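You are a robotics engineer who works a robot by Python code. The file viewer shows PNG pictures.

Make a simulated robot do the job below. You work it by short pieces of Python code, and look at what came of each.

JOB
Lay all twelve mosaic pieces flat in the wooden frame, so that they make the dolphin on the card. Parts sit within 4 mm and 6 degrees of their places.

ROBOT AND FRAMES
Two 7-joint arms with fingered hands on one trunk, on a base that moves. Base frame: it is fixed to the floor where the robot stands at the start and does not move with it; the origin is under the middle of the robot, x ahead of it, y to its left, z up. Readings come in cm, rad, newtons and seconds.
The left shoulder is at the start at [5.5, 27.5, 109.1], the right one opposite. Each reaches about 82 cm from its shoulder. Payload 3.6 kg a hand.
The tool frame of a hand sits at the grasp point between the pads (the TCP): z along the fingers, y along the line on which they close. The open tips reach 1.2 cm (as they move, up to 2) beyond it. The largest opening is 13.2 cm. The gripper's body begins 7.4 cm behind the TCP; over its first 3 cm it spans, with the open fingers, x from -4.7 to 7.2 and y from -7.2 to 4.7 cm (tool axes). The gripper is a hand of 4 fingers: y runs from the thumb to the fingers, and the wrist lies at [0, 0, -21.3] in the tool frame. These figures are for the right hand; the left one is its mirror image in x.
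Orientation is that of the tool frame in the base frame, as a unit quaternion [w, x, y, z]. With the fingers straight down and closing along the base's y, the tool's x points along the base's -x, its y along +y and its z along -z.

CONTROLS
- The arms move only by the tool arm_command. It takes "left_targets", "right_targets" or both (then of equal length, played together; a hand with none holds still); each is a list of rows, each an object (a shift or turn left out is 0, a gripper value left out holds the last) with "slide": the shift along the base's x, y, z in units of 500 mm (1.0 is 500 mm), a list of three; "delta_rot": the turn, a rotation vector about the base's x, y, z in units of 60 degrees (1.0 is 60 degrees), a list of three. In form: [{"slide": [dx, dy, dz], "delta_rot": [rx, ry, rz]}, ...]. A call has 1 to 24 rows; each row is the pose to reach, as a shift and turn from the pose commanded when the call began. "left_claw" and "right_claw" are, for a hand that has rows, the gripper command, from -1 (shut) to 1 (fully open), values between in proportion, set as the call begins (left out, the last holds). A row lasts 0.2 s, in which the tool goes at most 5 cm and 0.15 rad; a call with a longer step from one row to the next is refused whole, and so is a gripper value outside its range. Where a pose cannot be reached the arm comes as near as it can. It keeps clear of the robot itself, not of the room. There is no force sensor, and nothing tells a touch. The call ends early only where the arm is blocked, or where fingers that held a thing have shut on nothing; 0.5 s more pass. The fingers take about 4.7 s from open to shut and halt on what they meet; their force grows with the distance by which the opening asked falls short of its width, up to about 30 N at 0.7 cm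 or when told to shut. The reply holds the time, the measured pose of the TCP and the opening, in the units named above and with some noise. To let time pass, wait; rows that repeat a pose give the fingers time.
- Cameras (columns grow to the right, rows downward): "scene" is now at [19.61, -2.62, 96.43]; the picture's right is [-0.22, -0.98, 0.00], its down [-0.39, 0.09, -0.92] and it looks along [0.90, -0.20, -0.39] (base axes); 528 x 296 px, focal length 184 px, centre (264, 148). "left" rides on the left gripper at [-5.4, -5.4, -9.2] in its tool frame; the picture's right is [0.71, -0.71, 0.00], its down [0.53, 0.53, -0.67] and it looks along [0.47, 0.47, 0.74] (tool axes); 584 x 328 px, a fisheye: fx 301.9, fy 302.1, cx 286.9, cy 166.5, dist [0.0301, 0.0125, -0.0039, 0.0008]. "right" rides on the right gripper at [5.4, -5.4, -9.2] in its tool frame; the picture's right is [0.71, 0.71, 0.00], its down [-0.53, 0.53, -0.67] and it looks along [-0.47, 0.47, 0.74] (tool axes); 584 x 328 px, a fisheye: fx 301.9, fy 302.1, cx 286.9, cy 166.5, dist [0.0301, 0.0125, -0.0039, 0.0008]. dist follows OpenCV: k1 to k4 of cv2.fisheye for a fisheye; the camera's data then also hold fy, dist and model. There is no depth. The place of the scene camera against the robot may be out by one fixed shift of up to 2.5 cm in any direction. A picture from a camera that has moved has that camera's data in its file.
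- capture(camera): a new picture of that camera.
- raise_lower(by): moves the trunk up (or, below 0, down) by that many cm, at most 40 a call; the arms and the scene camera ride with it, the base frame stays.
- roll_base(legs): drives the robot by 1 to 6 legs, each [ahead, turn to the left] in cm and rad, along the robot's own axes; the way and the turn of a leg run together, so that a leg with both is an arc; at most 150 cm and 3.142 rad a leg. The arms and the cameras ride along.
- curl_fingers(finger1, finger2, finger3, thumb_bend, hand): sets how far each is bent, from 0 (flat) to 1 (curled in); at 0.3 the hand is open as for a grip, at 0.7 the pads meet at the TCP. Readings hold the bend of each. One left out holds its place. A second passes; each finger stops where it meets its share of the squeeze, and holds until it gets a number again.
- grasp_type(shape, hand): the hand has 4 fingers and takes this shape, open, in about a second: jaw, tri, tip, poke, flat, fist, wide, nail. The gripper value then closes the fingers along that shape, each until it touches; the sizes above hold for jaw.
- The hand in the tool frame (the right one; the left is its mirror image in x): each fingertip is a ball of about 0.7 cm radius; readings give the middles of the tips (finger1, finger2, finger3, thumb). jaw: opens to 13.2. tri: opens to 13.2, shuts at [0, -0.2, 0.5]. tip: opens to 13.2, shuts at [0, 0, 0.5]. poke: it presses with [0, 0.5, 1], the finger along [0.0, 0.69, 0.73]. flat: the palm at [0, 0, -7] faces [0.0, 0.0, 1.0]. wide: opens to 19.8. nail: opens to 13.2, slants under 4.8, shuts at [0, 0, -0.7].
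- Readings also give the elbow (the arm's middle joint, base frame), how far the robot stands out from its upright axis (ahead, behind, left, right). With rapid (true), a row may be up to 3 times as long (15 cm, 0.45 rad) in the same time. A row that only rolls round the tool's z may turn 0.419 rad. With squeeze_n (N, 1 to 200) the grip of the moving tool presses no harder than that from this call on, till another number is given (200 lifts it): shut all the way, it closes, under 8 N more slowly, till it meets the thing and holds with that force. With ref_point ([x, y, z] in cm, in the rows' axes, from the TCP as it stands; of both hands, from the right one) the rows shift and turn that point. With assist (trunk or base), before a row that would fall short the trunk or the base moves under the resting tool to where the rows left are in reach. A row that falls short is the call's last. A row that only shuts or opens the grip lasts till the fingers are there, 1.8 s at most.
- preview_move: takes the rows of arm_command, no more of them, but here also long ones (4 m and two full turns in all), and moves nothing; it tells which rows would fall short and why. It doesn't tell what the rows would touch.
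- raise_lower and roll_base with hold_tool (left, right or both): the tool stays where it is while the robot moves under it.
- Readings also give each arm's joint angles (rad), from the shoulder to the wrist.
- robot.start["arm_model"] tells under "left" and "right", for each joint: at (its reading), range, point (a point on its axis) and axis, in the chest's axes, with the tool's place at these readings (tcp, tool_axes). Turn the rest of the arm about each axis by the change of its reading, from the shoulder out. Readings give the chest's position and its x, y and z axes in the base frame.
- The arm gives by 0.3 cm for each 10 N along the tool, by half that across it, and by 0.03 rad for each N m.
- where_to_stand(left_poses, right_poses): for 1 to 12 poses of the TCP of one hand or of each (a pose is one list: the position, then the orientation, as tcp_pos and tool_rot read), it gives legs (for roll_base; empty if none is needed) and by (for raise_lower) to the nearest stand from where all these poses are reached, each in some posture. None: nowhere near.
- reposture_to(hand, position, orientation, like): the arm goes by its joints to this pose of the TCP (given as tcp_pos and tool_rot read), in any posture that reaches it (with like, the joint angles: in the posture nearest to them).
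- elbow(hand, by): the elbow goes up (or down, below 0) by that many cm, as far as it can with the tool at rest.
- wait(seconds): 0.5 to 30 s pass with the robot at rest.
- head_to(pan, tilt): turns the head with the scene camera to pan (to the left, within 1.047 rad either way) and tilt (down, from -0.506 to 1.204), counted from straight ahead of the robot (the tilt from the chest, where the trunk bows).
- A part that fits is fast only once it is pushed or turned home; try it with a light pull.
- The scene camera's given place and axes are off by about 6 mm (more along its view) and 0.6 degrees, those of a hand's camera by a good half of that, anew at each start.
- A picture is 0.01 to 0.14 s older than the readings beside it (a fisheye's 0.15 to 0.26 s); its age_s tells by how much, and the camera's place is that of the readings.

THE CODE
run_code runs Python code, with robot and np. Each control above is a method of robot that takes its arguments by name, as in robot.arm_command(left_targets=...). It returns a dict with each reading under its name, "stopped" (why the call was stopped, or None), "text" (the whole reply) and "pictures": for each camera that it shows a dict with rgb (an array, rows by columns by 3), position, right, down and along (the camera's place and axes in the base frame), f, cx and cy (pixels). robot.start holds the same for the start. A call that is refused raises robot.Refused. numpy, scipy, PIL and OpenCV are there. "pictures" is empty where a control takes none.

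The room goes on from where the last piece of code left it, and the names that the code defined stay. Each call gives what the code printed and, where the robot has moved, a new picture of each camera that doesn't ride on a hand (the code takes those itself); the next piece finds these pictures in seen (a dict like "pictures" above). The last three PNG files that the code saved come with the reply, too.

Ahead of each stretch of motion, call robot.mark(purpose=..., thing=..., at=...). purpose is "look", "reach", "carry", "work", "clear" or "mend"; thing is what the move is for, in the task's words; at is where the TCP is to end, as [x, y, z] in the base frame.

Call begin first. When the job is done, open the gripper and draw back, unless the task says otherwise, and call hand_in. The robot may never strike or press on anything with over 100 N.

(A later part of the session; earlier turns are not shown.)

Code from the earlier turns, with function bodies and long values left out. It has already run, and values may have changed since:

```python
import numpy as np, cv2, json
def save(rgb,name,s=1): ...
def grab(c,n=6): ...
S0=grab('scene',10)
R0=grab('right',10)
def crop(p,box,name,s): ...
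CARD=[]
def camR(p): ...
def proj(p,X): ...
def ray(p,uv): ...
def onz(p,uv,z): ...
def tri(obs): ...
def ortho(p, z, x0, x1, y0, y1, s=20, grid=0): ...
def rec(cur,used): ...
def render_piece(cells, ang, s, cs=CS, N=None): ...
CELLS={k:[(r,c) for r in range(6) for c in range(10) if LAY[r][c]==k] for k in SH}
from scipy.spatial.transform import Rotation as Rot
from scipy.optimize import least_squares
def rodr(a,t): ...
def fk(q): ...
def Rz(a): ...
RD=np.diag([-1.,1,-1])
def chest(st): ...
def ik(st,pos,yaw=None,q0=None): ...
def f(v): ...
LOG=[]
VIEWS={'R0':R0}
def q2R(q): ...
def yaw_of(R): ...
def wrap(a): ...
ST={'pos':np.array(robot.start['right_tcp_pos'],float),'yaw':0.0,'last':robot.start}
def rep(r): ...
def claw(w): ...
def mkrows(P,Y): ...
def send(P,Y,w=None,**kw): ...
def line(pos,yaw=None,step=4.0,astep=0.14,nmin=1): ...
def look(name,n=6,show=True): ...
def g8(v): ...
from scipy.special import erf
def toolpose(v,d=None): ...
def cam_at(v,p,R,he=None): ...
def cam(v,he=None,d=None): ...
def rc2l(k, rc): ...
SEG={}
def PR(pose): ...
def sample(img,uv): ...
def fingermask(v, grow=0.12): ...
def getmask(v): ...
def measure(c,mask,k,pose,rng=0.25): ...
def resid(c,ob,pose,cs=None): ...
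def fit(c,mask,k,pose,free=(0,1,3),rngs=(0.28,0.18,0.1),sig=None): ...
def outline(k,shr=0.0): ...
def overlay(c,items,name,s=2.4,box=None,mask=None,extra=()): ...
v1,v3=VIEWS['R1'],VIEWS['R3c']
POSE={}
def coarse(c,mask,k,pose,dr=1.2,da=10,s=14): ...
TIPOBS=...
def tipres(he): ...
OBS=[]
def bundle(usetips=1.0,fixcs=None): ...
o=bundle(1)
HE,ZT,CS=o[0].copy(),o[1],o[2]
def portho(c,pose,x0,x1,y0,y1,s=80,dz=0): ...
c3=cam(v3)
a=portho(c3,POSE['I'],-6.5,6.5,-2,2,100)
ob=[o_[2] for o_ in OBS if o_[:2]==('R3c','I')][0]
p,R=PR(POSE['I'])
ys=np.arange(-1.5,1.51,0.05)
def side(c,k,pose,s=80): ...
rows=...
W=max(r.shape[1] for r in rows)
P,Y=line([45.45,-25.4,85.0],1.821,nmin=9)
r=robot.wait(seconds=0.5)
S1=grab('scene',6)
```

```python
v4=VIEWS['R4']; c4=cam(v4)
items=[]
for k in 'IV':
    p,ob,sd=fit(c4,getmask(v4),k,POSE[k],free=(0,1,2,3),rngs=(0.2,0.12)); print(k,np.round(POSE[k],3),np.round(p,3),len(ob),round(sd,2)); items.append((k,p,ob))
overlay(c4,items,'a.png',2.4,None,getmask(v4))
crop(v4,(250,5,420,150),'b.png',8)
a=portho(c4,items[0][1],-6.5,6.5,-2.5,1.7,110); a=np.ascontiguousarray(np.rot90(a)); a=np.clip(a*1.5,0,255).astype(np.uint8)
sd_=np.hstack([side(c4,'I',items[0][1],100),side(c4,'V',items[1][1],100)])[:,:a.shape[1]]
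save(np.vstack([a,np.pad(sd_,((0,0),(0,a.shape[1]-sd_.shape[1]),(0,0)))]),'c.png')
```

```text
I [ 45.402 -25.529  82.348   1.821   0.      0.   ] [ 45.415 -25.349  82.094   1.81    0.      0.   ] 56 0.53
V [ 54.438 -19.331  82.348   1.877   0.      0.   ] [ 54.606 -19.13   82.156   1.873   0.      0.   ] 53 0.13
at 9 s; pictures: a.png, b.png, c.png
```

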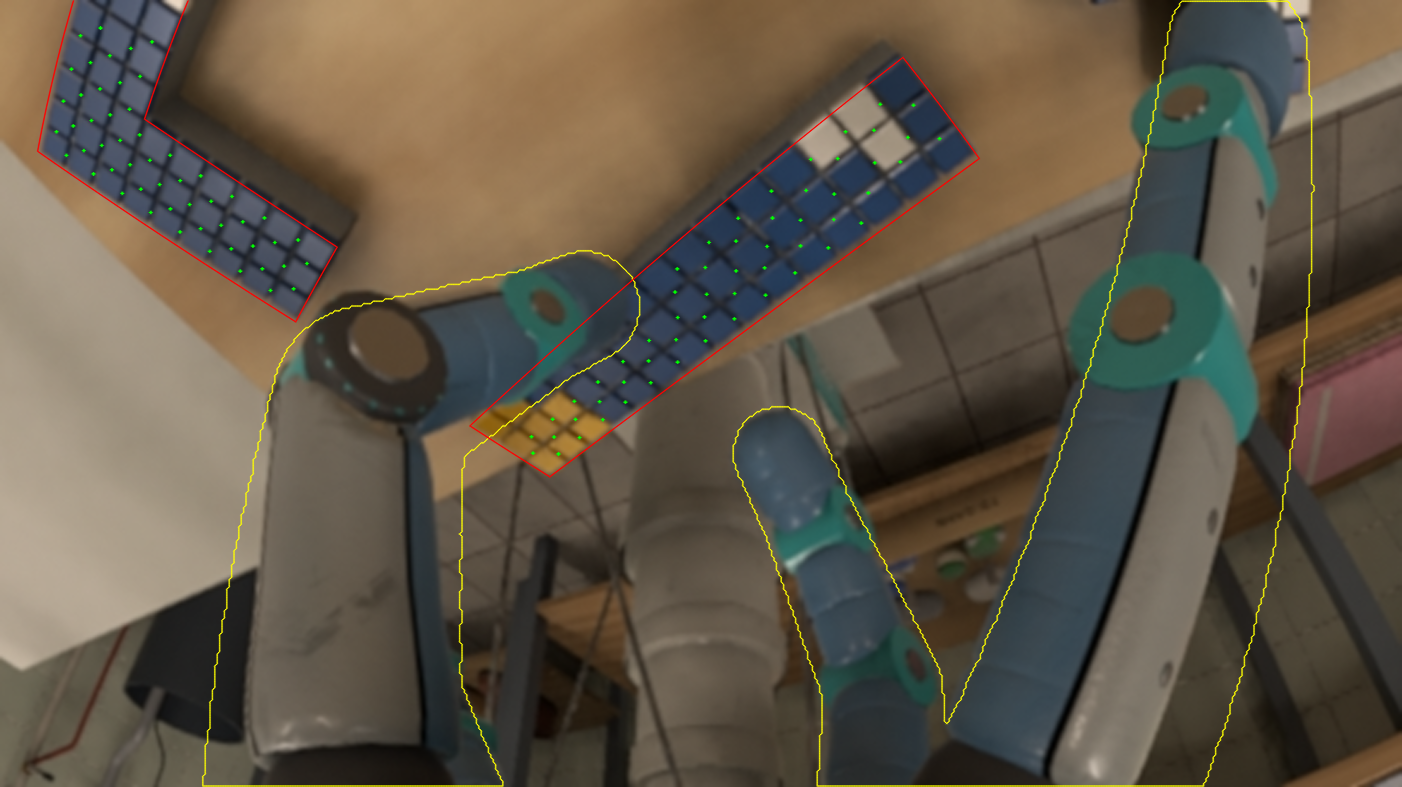

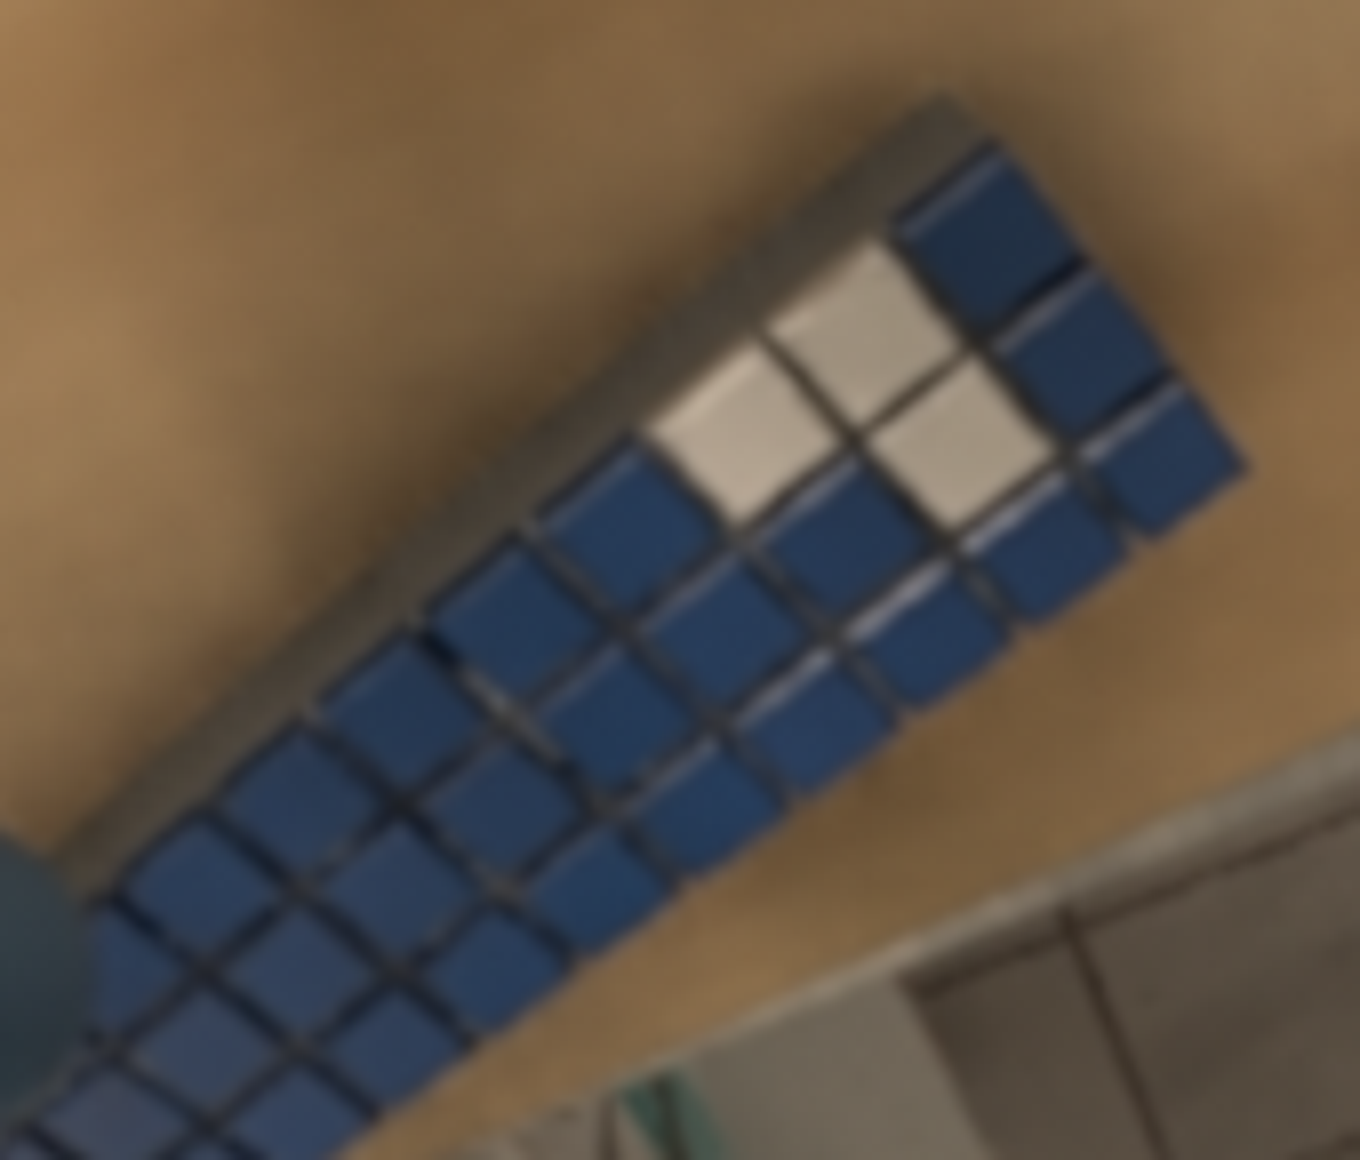

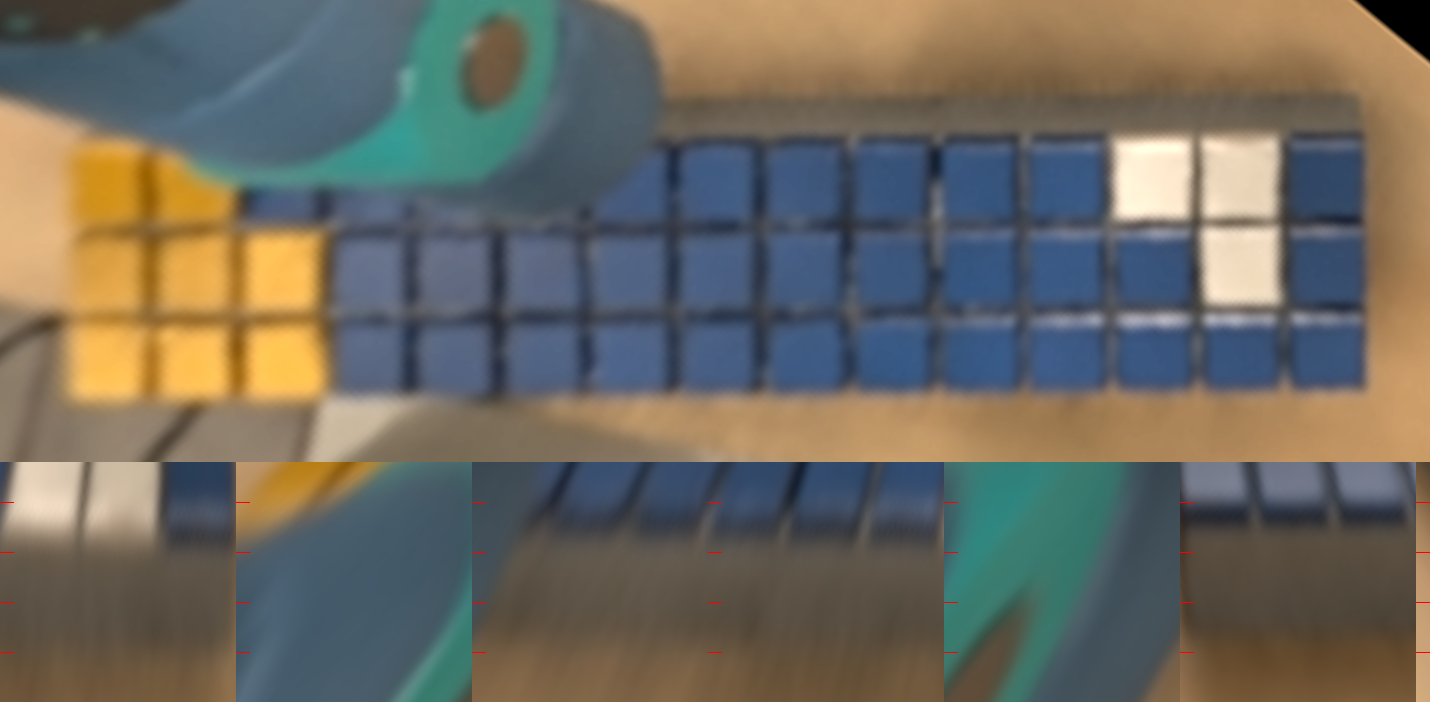

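```python
LC=np.array([1,0.92,0.84]); LC/=np.linalg.norm(LC); e1=np.cross(LC,[0,1,0]); e1/=np.linalg.norm(e1); CB=np.array([LC,e1,np.cross(LC,e1)])
SEGC={}
for k,cs_ in CELLS.items():
    tl={(r*3+i,c*3+j) for r,c in cs_ for i in range(3) for j in range(3)}; cc=[]
    for (i,j) in sorted(tl):
        if (i+1,j) in tl: cc.append(CARD[i+1][j]+CARD[i][j])
        if (i,j+1) in tl: cc.append(CARD[i][j+1]+CARD[i][j])
    SEGC[k]=cc
WG=0.085
def measure(c,mask,k,pose,rng=0.25):
    p,R=PR(pose); m,n=SEG[k]; t=np.stack([-n[:,1],n[:,0],n[:,2]],-1)
    ss=np.linspace(-0.46,0.46,47); ts=np.linspace(-0.22,0.22,9)
    X=(m*CS)[:,None,None]+n[:,None,None]*ss[None,:,None,None]+t[:,None,None]*ts[None,None,:,None]
    uv=proj(c,X@R.T+p); prof=sample(c['rgb'],uv).mean(2)@CB.T; out=[]
    for i in range(len(m)):
        u=uv[i,9:-9].reshape(-1,2); cc=SEGC[k][i]
        if u[:,0].min()<1 or u[:,1].min()<1 or u[:,0].max()>582 or u[:,1].max()>326: continue
        if mask is not None and mask[np.round(u[:,1]).astype(int),np.round(u[:,0]).astype(int)].any(): continue
        tt=uv[i,23,-1]-uv[i,23,0]; tt/=np.linalg.norm(tt); nn=np.array([-tt[1],tt[0]])
        ppc=abs((uv[i,28,4]-uv[i,18,4])@nn)/0.2
        if ppc<4.5: continue
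        y=prof[i]; lum=np.median(y[:,0]); glare=('W' not in cc) and lum>({'.':175,'G':270,'Y':330}[max(cc)])
        cw=np.array([1,0.3,0.3]) if (cc=='WW' or glare) else np.array([0.3,1,1]) if 'W' in cc else np.array([0.04,1,1])
        ds=np.arange(-rng,rng+1e-6,0.01); w=np.exp(-0.5*(ss/(rng+0.16))**4); e=0; e0=0; dip=0
        for ch in range(3):
            sg=np.hypot((0.95 if ch==0 else 1.3)/ppc,0.015); x=ss[None]-ds[:,None]
            A_=0.5-0.5*erf((x+WG/2)/sg/1.414); B_=0.5+0.5*erf((x-WG/2)/sg/1.414); G_=1-A_-B_
            A=np.stack([A_,B_,G_],-1)*w[None,:,None]; yy=y[:,ch]*w
            if ch==0: pr=np.array([-.12,-.12,1.]); pv=45; lam=0.25 if cc[0]==cc[1] else 1.0
            else: pr=np.array([-.15,-.15,1.]); pv=0; lam=0.5 if cc[0]==cc[1] else 1.5
            A=np.concatenate([A,np.broadcast_to(lam*pr,(len(ds),1,3))],1); y2=np.r_[yy,lam*pv]
            co=np.linalg.solve(A.transpose(0,2,1)@A,(A.transpose(0,2,1)@y2)[...,None])
            e=e+cw[ch]**2*(((A@co)[...,0]-y2)**2).sum(1); e0+=cw[ch]**2*((yy-w*(yy@w)/(w@w))**2).sum()
        j=int(np.argmin(e))
        if j==0 or j==len(ds)-1: continue
        dl=ds[j]+0.01*0.5*(e[j-1]-e[j+1])/(e[j-1]-2*e[j]+e[j+1]+1e-9)
        if e[j]>0.6*e0 or e0<25: continue
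        out.append((*m[i],*proj(c,(m[i]*CS+n[i]*dl)@R.T+p),*nn,i))
    return np.array(out).reshape(-1,8)
for nm,ks in (('R4','IV'),('R3c','IV'),('R2','ITU'),('R1','IVXZYT')):
    v=VIEWS[nm]; v.pop('mask',None); c=cam(v)
    for k in ks:
        p,ob,sd=fit(c,getmask(v),k,POSE[k],free=(0,1,2,3),rngs=(0.2,0.15,0.12)); rs=resid(c,ob,p); ty=np.array([''.join(sorted(SEGC[k][int(i)])) for i in ob[:,7]])
        print(nm,k,np.round(p[:4],3),len(ob),round(sd,2),{t:(int((ty==t).sum()),round(float(np.sqrt((rs[ty==t]**2).mean())),2)) for t in set(ty)})
        OBS=[o_ for o_ in OBS if o_[:2]!=(nm,k)]+[(nm,k,ob)]
TIPOBS+= [([0.02,2.33,0.52],np.array([778,452])/2.4-.5),([-0.01,-2.26,0.51],np.array([578,304])/2.4-.5)]
o=bundle(1); print({k:np.round(v[:4],3) for k,v in o[3].items()},{k:np.round(v,3) for k,v in o[4].items()},np.round(tipres(o[0]),1))
```

```text
R4 I [ 45.485 -25.384  82.141   1.815] 56 0.15 {np.str_('.Y'): (2, 0.46), np.str_('YY'): (7, 0.26), np.str_('.W'): (6, 0.16), np.str_('..'): (39, 0.12), np.str_('WW'): (2, 0.32)}
R4 V [ 54.58  -19.137  82.164   1.878] 53 0.07 {np.str_('..'): (53, 0.07)}
R3c I [ 45.357 -25.523  82.195   1.818] 63 0.11 {np.str_('.Y'): (4, 0.21), np.str_('YY'): (3, 0.16), np.str_('.W'): (5, 0.23), np.str_('..'): (49, 0.13), np.str_('WW'): (2, 0.06)}
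R3c V [ 54.451 -19.23   82.193   1.878] 40 0.07 {np.str_('..'): (40, 0.08)}
R2 I [ 45.343 -25.59   82.406   1.813] 63 0.14 {np.str_('.Y'): (4, 0.57), np.str_('YY'): (3, 0.48), np.str_('.W'): (6, 0.42), np.str_('..'): (48, 0.13), np.str_('WW'): (2, 0.22)}
R2 T [ 66.4   -24.133  82.464   2.054] 56 0.15 {np.str_('.G'): (12, 0.16), np.str_('GG'): (17, 0.12), np.str_('.W'): (9, 0.41), np.str_('..'): (13, 0.24), np.str_('WW'): (5, 0.13)}
R2 U [ 73.998 -24.77   82.515   4.719] 36 0.17 {np.str_('.G'): (8, 0.15), np.str_('GG'): (14, 0.18), np.str_('..'): (14, 0.3)}
R1 I [ 45.308 -25.579  82.412   1.821] 68 0.16 {np.str_('.Y'): (4, 0.15), np.str_('YY'): (7, 0.33), np.str_('.W'): (6, 0.47), np.str_('..'): (49, 0.19), np.str_('WW'): (2, 0.13)}
R1 V [ 54.394 -19.37   82.492   1.884] 22 0.22 {np.str_('.W'): (6, 0.36), np.str_('..'): (14, 0.2), np.str_('WW'): (2, 0.21)}
R1 X [ 47.668 -38.032  82.636   6.088] 70 0.13 {np.str_('.W'): (13, 0.34), np.str_('..'): (17, 0.21), np.str_('WW'): (40, 0.08)}
R1 Z [ 5.3913e+01 -4.9463e+01  8.2451e+01  5.5000e-02] 63 0.1 {np.str_('.G'): (2, 0.08), np.str_('.W'): (4, 0.12), np.str_('WW'): (21, 0.08), np.str_('..'): (36, 0.12)}
R1 Y [ 60.319 -58.219  82.632   1.82 ] 49 0.11 {np.str_('.W'): (13, 0.21), np.str_('..'): (23, 0.18), np.str_('WW'): (13, 0.15)}
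R1 T [ 66.481 -24.049  82.414   2.059] 28 0.27 {np.str_('.G'): (8, 0.14), np.str_('GG'): (5, 0.26), np.str_('.W'): (6, 0.33), np.str_('..'): (6, 0.3), np.str_('WW'): (3, 0.22)}
cost 103.1 he [ 2.41700e-01 -1.64300e-01  5.52800e-01  1.10000e-03 -5.10000e-03
 -2.30000e-03  8.20161e+01  2.39840e+00] 
 sd [0.0491 0.0409 0.0519 0.0012 0.0016 0.0037 0.0578 0.0061]
{'I': array([ 45.361, -25.428,  82.016,   1.818]), 'T': array([ 66.708, -23.857,  82.016,   2.059]), 'U': array([ 74.447, -24.455,  82.016,   4.723]), 'V': array([ 54.574, -19.068,  82.016,   1.879]), 'X': array([ 47.88 , -38.037,  82.016,   6.091]), 'Y': array([ 60.77 , -58.543,  82.016,   1.824]), 'Z': array([ 5.4123e+01, -4.9587e+01,  8.2016e+01,  5.8000e-02])} {'R1': array([-0.008, -0.003, -0.004,  0.   ,  0.001,  0.001]), 'R2': array([-0.048,  0.015, -0.22 , -0.   ,  0.003,  0.002]), 'R3c': array([ 0.056,  0.065,  0.009,  0.001, -0.001, -0.001]), 'R4': array([-0.047, -0.063, -0.001, -0.   ,  0.001,  0.001])} [-2.5 -0.8 -0.5  0.7  2.8 -2.   0.6 -2.3  1.1  2.8 -3.   1.4  0.2  0.5
  2.4  1.4]
at 9 s; pictures: none, as the robot has not moved
```

```python
def accept(o):
    global HE,ZT,CS
    HE,ZT,CS=o[0].copy(),o[1],2.4; POSE.update(o[3])
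    for n in o[4]: VIEWS[n]['d']=o[4][n]
accept(bundle(1,2.4))
p=POSE['I']
P,Y=line([p[0]+0.02,p[1]+0.03,82.35],p[3],nmin=4)
r=send(P,Y)
r=send([ST['pos']],[ST['yaw']],w=0,squeeze_n=8)
r=robot.wait(seconds=0.5); rep(r)
v=look('R5',show=False); c=cam(v); items=[]
for k in 'IV':
    p,ob,sd=fit(c,getmask(v),k,POSE[k],free=range(6),rngs=(0.25,0.15,0.12)); print(k,np.round(POSE[k],3),np.round(p,3),len(ob),round(sd,2)); items.append((k,p,ob))
overlay(c,items,'a.png',2.4,None,getmask(v));
```

```text
cost 103.1 he [ 2.46100e-01 -1.68900e-01  5.48100e-01  1.10000e-03 -5.20000e-03
 -2.40000e-03  8.20115e+01  2.40000e+00] 
 sd [0.0459 0.0364 0.0484 0.0012 0.0015 0.0037 0.0551 0.001 ]
t 10.5 stop None | tcp [45.45, -25.43, 82.65] cmd [ 45.38 -25.4   82.35] yaw 104.29 cmd 104.15 zax [-0.0032  0.0025] w 3.24
   q [1.162, 1.045, -1.051, 1.871, -1.691, 1.583, 0.787] tips [[9.51, -0.01, -0.85], [0.02, 2.33, 0.52], [-9.56, -0.03, -0.81], [-0.01, -2.26, 0.51]] chest [1.44, -0.02, 107.02]
t 12.0 stop None | tcp [45.45, -25.42, 82.66] cmd [ 45.38 -25.4   82.35] yaw 104.29 cmd 104.15 zax [-0.0004  0.0028] w 1.87
   q [1.162, 1.045, -1.051, 1.871, -1.689, 1.583, 0.789] tips [[8.66, 0.04, -0.14], [0.02, 1.43, 0.48], [-8.57, -0.05, -0.02], [-0.07, -1.61, 0.47]] chest [1.44, -0.01, 107.02]
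t 12.5 stop None | tcp [45.45, -25.41, 82.66] cmd [ 45.38 -25.4   82.35] yaw 104.29 cmd 104.15 zax [-0.0004  0.0028] w 1.85
   q [1.162, 1.045, -1.051, 1.871, -1.689, 1.583, 0.789] tips [[8.08, -0.03, 0.23], [0.02, 1.43, 0.48], [-8.09, 0.02, 0.19], [-0.07, -1.61, 0.47]] chest [1.44, -0.01, 107.02]
I [ 45.362 -25.428  82.011   1.818   0.      0.   ] [ 4.5418e+01 -2.5424e+01  8.2121e+01  1.8190e+00 -1.0000e-03  1.6000e-02] 56 0.18
V [ 54.58  -19.063  82.011   1.879   0.      0.   ] [ 5.4645e+01 -1.9034e+01  8.2062e+01  1.8810e+00  2.0000e-03  2.0000e-03] 46 0.07
at 13 s; pictures: scene, a.png
```

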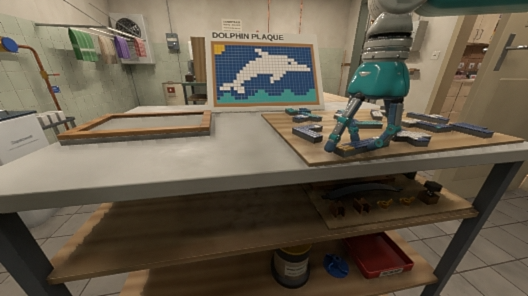

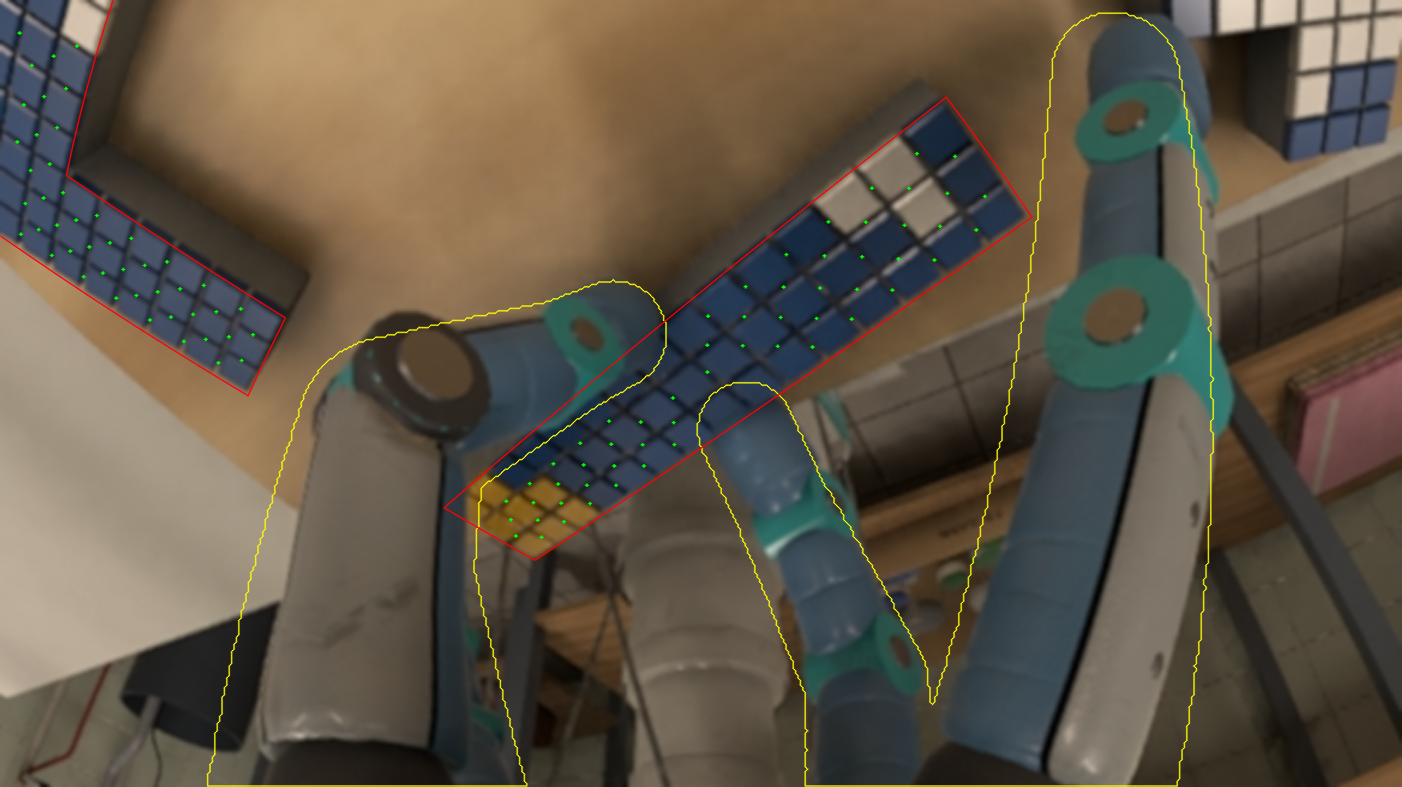

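```python
for l in LOG[-6:]: print(l['t'],l['right_bend'],l['right_shape'],l['right_width'])
print(ST['last']['text'])
v5=VIEWS['R5']; crop({'rgb':v5['rgb']*1.7},(190,80,390,240),'a.png',6)
S1=grab('scene',8); crop(S1,(315,95,445,165),'b.png',10)
```

```text
6.7 [0.06, 0.31, 0.06, 0.31] tip 12.89
9.0 [0.07, 0.7, 0.07, 0.61] tip 3.16
9.5 [0.06, 0.6, 0.06, 0.6] tip 3.23
10.5 [0.06, 0.6, 0.06, 0.6] tip 3.24
12.0 [0.17, 0.65, 0.17, 0.64] tip 1.87
12.5 [0.22, 0.65, 0.22, 0.64] tip 1.85
t: 12.5
left_tcp_pos: [45.39, 9.61, 106.61]
left_tool_rot: [-0.001, -0.001, 1.0, 0.0]
left_width: 13.19
left_shape: jaw
left_bend: [0.3, 0.3, 0.3, 0.3]
left_fingertips: [[-7.32, 0.03, 0.51], [0.04, 7.24, 0.55], [7.31, 0.03, 0.46], [-0.04, -7.36, 0.48]]
left_joint angles: [1.81, 0.71, -1.04, 1.522, -1.304, 1.888, -0.298]
left_elbow: [34.69, 34.62, 118.36]
right_tcp_pos: [45.45, -25.41, 82.66]
right_tool_rot: [-0.001, 0.79, -0.614, -0.001]
right_width: 1.85
right_shape: tip
right_bend: [0.22, 0.65, 0.22, 0.64]
right_fingertips: [[8.08, -0.03, 0.23], [0.02, 1.43, 0.48], [-8.09, 0.02, 0.19], [-0.07, -1.61, 0.47]]
right_joint angles: [1.162, 1.045, -1.051, 1.871, -1.689, 1.583, 0.789]
right_elbow: [27.95, -49.14, 104.27]
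trunk travel left (down, up): [-34.6, 33.0]
robot x, y, heading: [0.03, 0.54, -0.001]
stands out: [54.6, 25.3, 41.6, 55.5]
chest position: [1.44, -0.01, 107.02]
chest axes: [[0.9978, 0.0, -0.0656], [0.0, 1.0, 0.0], [0.0656, 0.0, 0.9978]]
head pan, tilt: [-0.218, 0.405]
at 13 s; pictures: a.png, b.png
```

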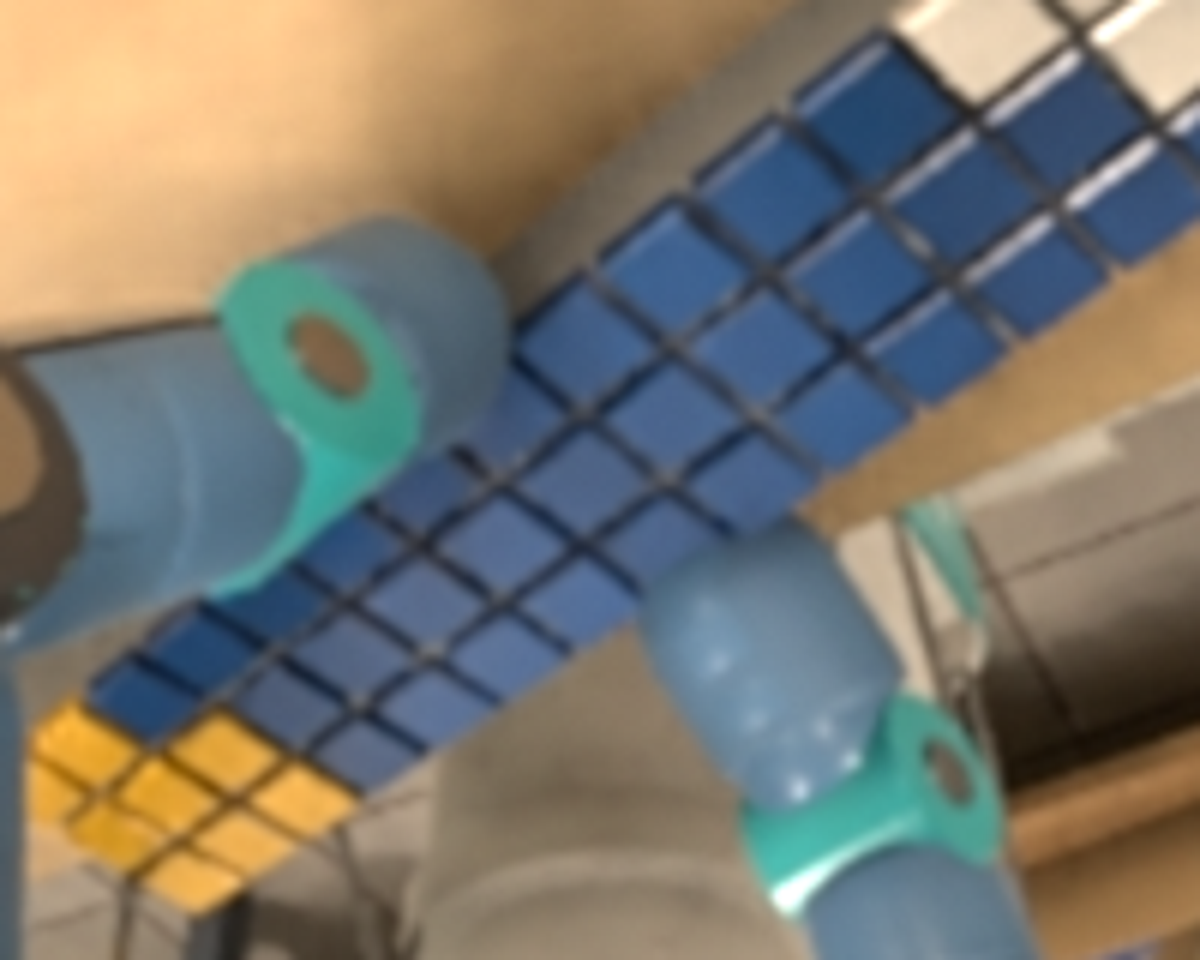

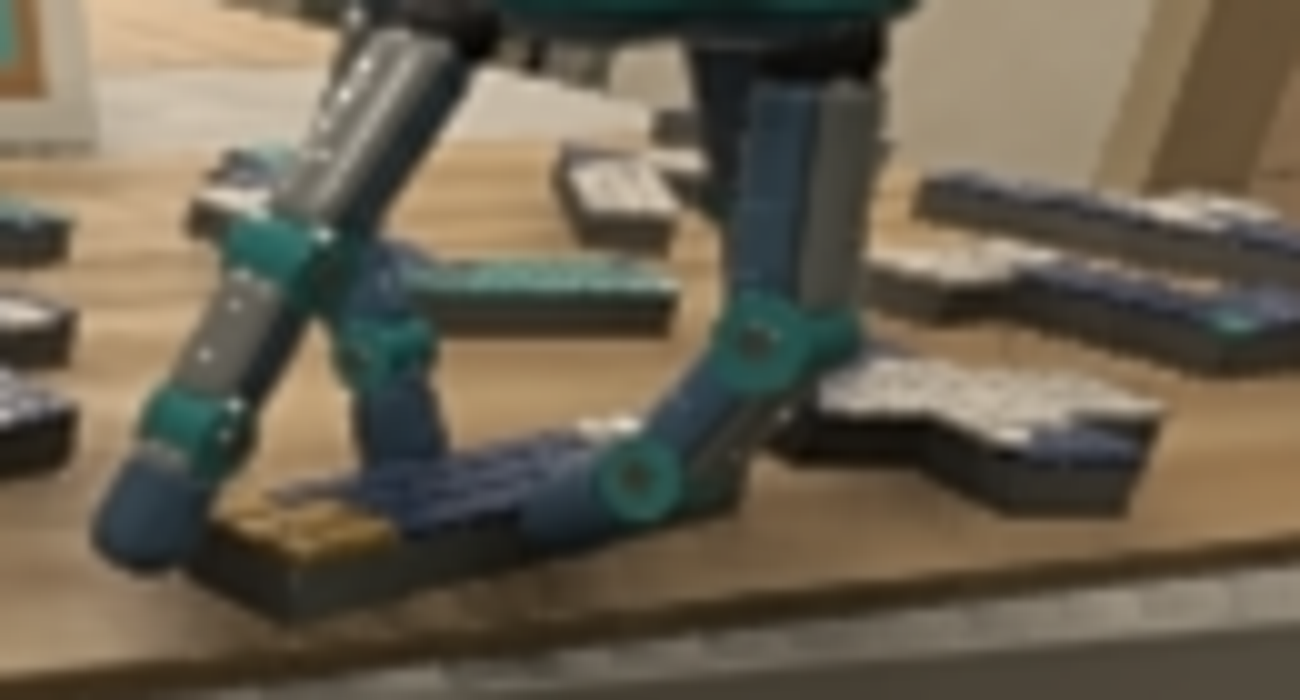

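```python
r=robot.wait(seconds=0.5); rep(r); print(r['right_bend'])
```

```text
t 13.0 stop None | tcp [45.45, -25.41, 82.67] cmd [ 45.38 -25.4   82.35] yaw 104.29 cmd 104.15 zax [-0.0004  0.0028] w 1.85
   q [1.162, 1.045, -1.051, 1.871, -1.689, 1.583, 0.789] tips [[7.89, -0.01, 0.25], [0.02, 1.43, 0.48], [-7.91, 0.01, 0.31], [-0.07, -1.61, 0.47]] chest [1.44, -0.01, 107.02]
[0.23, 0.65, 0.23, 0.64]
at 13 s; pictures: scene
```

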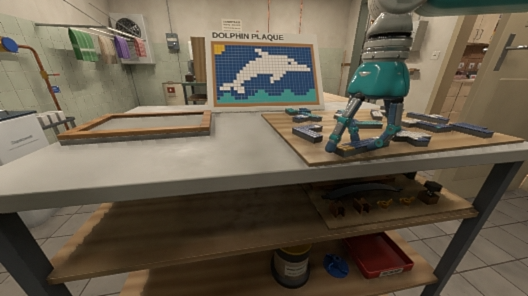

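```python
robot.mark(purpose='carry',thing='mosaic piece I (sun)',at=[70,26,84])
p0=ST['pos'].copy()
r=send([p0,p0,p0+[0,0,.4],p0+[0,0,.9],p0+[0,0,1.3]],[ST['yaw']]*5,w=1.55,squeeze_n=200)
r=robot.wait(seconds=0.5); rep(r); print(r['right_bend'])
def T4(p,R):
    T=np.eye(4); T[:3,:3]=R; T[:3,3]=p; return T
def pose_of(T):
    R=T[:3,:3]; z=R[:,2]; ax=np.cross([0,0,1],z); s=np.linalg.norm(ax); rv=ax*(np.arcsin(min(1,s))/max(s,1e-9))
    R2=Rot.from_rotvec(-rv).as_matrix()@R; return np.r_[T[:3,3],np.arctan2(R2[1,0],R2[0,0]),rv[:2]]
def handT(v):  # upright hand frame (z up, yaw = hand yaw)
    p,R=toolpose(v); return T4(p,R@RD)
G5=np.linalg.inv(handT(v5))@T4(*PR(items[0][1])); print('in hand before',np.round(pose_of(G5),3))
v=look('R6',show=False); c=cam(v); items=[]
for k,g in (('I',pose_of(handT(v)@G5)),('V',POSE['V'])):
    p,ob,sd=fit(c,getmask(v),k,g,free=range(6),rngs=(0.25,0.15,0.12)); print(k,np.round(p,3).tolist(),len(ob),round(sd,2)); items.append((k,p,ob))
print('in hand now',np.round(pose_of(np.linalg.inv(handT(v))@T4(*PR(items[0][1]))),3))
overlay(c,items,'a.png',2.4,None,getmask(v));
S1=grab('scene',8); crop(S1,(315,95,445,165),'b.png',10)
np.set_printoptions(suppress=True,linewidth=160)
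```

```text
t 14.4 stop None | tcp [45.22, -25.49, 83.68] cmd [ 45.38 -25.4   83.65] yaw 104.29 cmd 104.15 zax [-0.0004  0.0028] w 1.85
   q [1.176, 1.058, -1.038, 1.88, -1.67, 1.599, 0.791] tips [[7.55, 0.01, 0.41], [0.02, 1.43, 0.48], [-7.54, 0.06, 0.46], [-0.07, -1.61, 0.47]] chest [1.44, -0.02, 107.02]
t 14.9 stop None | tcp [45.22, -25.48, 83.67] cmd [ 45.38 -25.4   83.65] yaw 104.29 cmd 104.15 zax [-0.0004  0.0028] w 1.85
   q [1.176, 1.058, -1.038, 1.88, -1.67, 1.599, 0.791] tips [[7.55, 0.01, 0.41], [0.02, 1.43, 0.48], [-7.54, 0.06, 0.46], [-0.07, -1.61, 0.47]] chest [1.44, -0.01, 107.02]
[0.27, 0.65, 0.27, 0.64]
in hand before [-0.007  0.035 -0.539 -0.001  0.016 -0.   ]
I [45.183, -25.496, 83.152, 1.819, 0.003, 0.007] 56 0.24
V [54.49, -19.009, 81.981, 1.881, 0.002, 0.001] 55 0.1
in hand now [-0.008  0.04  -0.518 -0.001  0.006 -0.002]
at 15 s; pictures: scene, a.png, b.png
```

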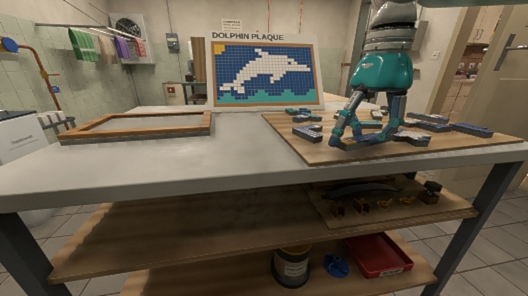

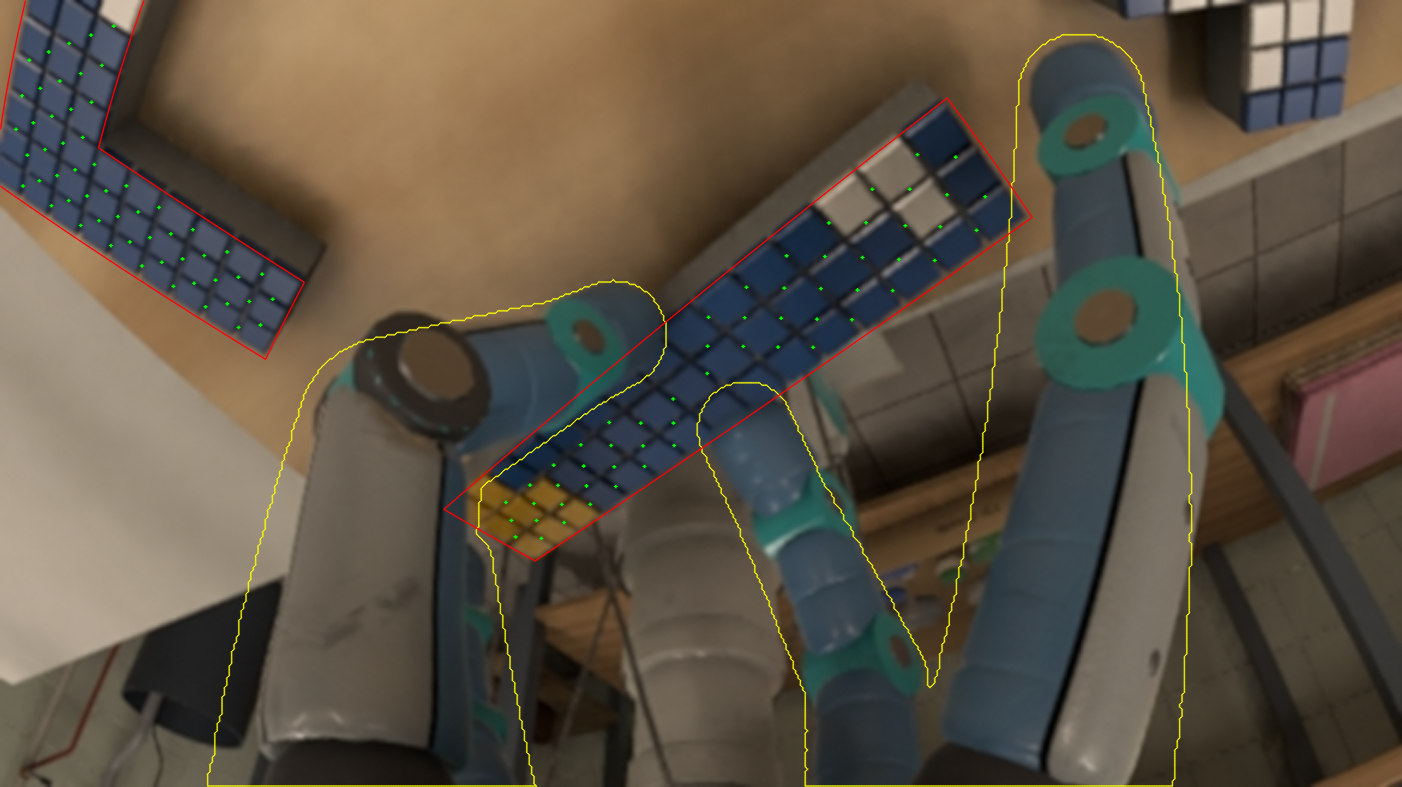

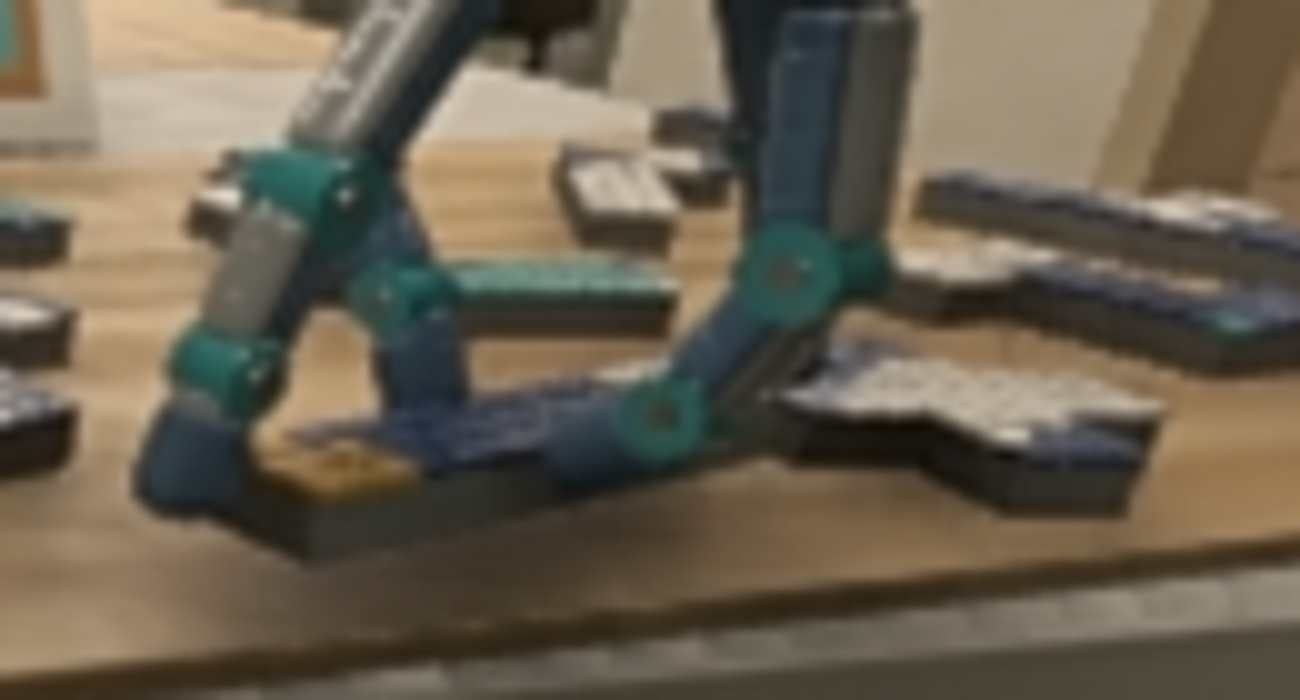

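```python
r=robot.curl_fingers(finger1=0.0,finger3=0.0,hand='right'); rep(r); print(r['right_bend'],r['right_shape'])
def inhand(v,k,G,free=range(6),rngs=(0.25,0.15,0.12),sig=None):
    c=cam(v); p,ob,sd=fit(c,getmask(v),k,pose_of(handT(v)@G),free=free,rngs=rngs,sig=sig)
    G2=np.linalg.inv(handT(v))@T4(*PR(p)); print('held',k,np.round(p,3),'in hand',np.round(pose_of(G2),3),len(ob),round(sd,2)); return G2,(k,p,ob)
v=look('R7',show=False); G7,it=inhand(v,'I',G5)
overlay(cam(v),[it],'a.png',2.4,None,getmask(v));
```

```text
t 15.8 stop None | tcp [45.21, -25.47, 83.67] cmd [ 45.38 -25.4   83.65] yaw 104.29 cmd 104.15 zax [-0.0004  0.0028] w 8.21
   q [1.176, 1.058, -1.038, 1.88, -1.67, 1.599, 0.791] tips [[9.49, 0.04, -0.83], [0.02, 1.43, 0.48], [-9.53, -0.1, -0.87], [-0.07, -1.61, 0.47]] chest [1.44, -0.01, 107.02]
[0.07, 0.65, 0.07, 0.64] fingers
held I [ 45.169 -25.486  83.148   1.818   0.004   0.008] in hand [-0.007  0.044 -0.522 -0.002  0.007 -0.003] 56 0.17
at 16 s; pictures: scene, a.png
```

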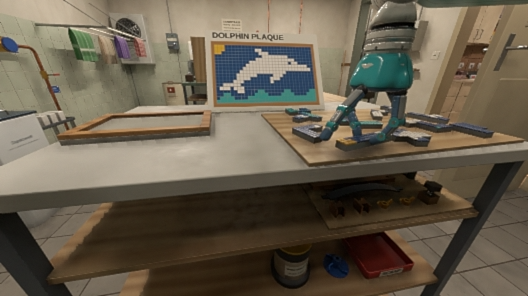

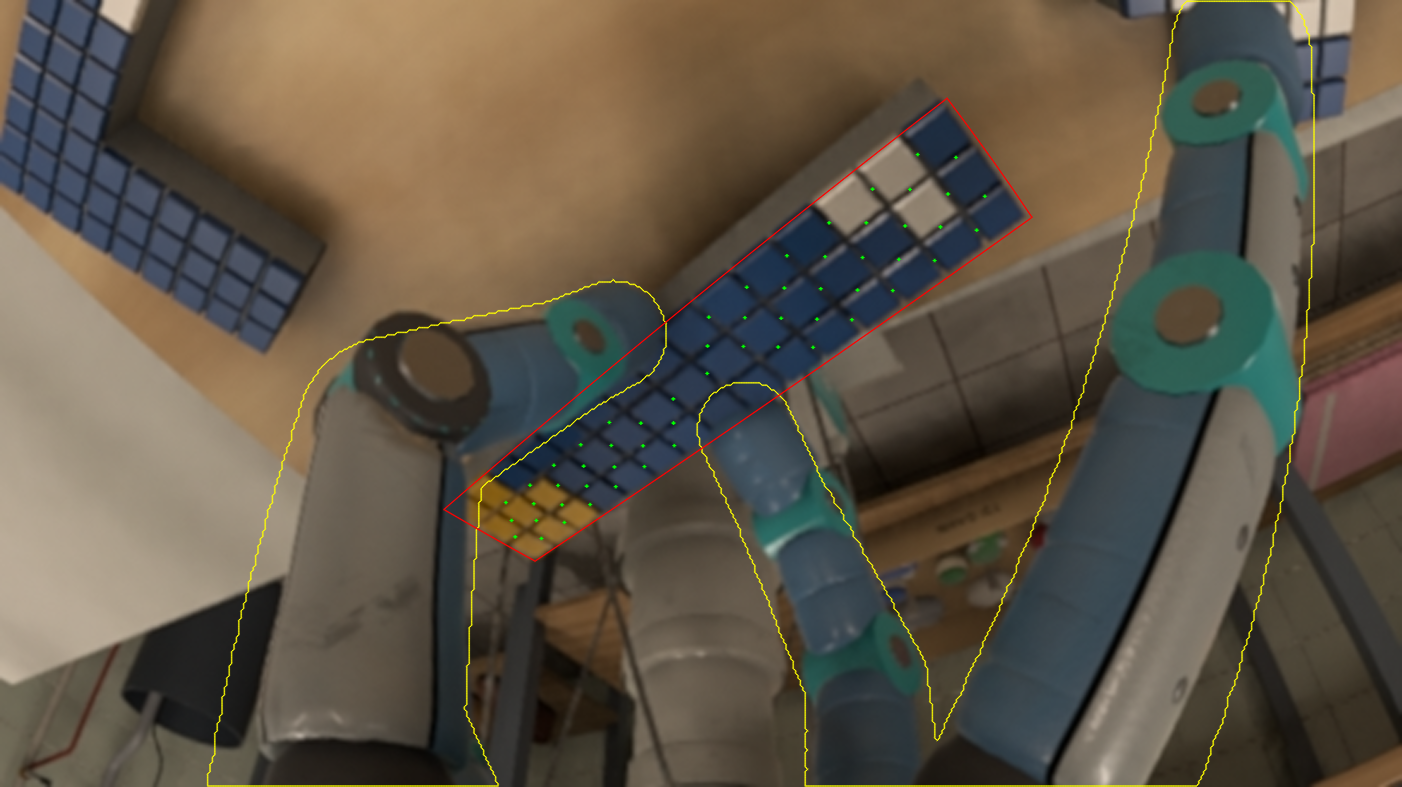

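```python
c1=cam(v1)
for k,(x,y,a) in {'N':(57,-34.2,348),'L':(64.3,-46.6,56)}.items():
    X=onz(c1,proj(R0,np.array([x,y,84.5])),ZT); p,e=coarse(c1,getmask(v1),k,np.array([X[0],X[1],ZT,np.radians(a),0,0]))
    p2,ob,sd=fit(c1,getmask(v1),k,p); POSE[k]=p2; print(k,np.round(p,2),np.round(p2,2),len(ob),sd)
# scene camera correction from known piece corners
def corner(k,rc,dz=0):
    p,R=PR(POSE[k]); return R@(rc2l(k,rc)*CS)+p+[0,0,dz]
save(ortho(c1,ZT,38,82,-66,-10,22,5),'o1.png')
save(ortho(c1,82.5,52,86,-5,38,28,5),'o2.png')
overlay(S0,[(k,POSE[k],None) for k in POSE],'o3.png',5,(250,95,528,175));
```

```text
N [ 58.67 -34.44  82.01   6.11   0.     0.  ] [ 58.67 -34.38  82.01   6.09   0.     0.  ] 19 0.1411390087385708
L [ 67.13 -47.26  82.01   0.96   0.     0.  ] [ 67.19 -47.31  82.01   0.97   0.     0.  ] 32 0.09895155322362334
at 16 s; pictures: o1.png, o2.png, o3.png
```

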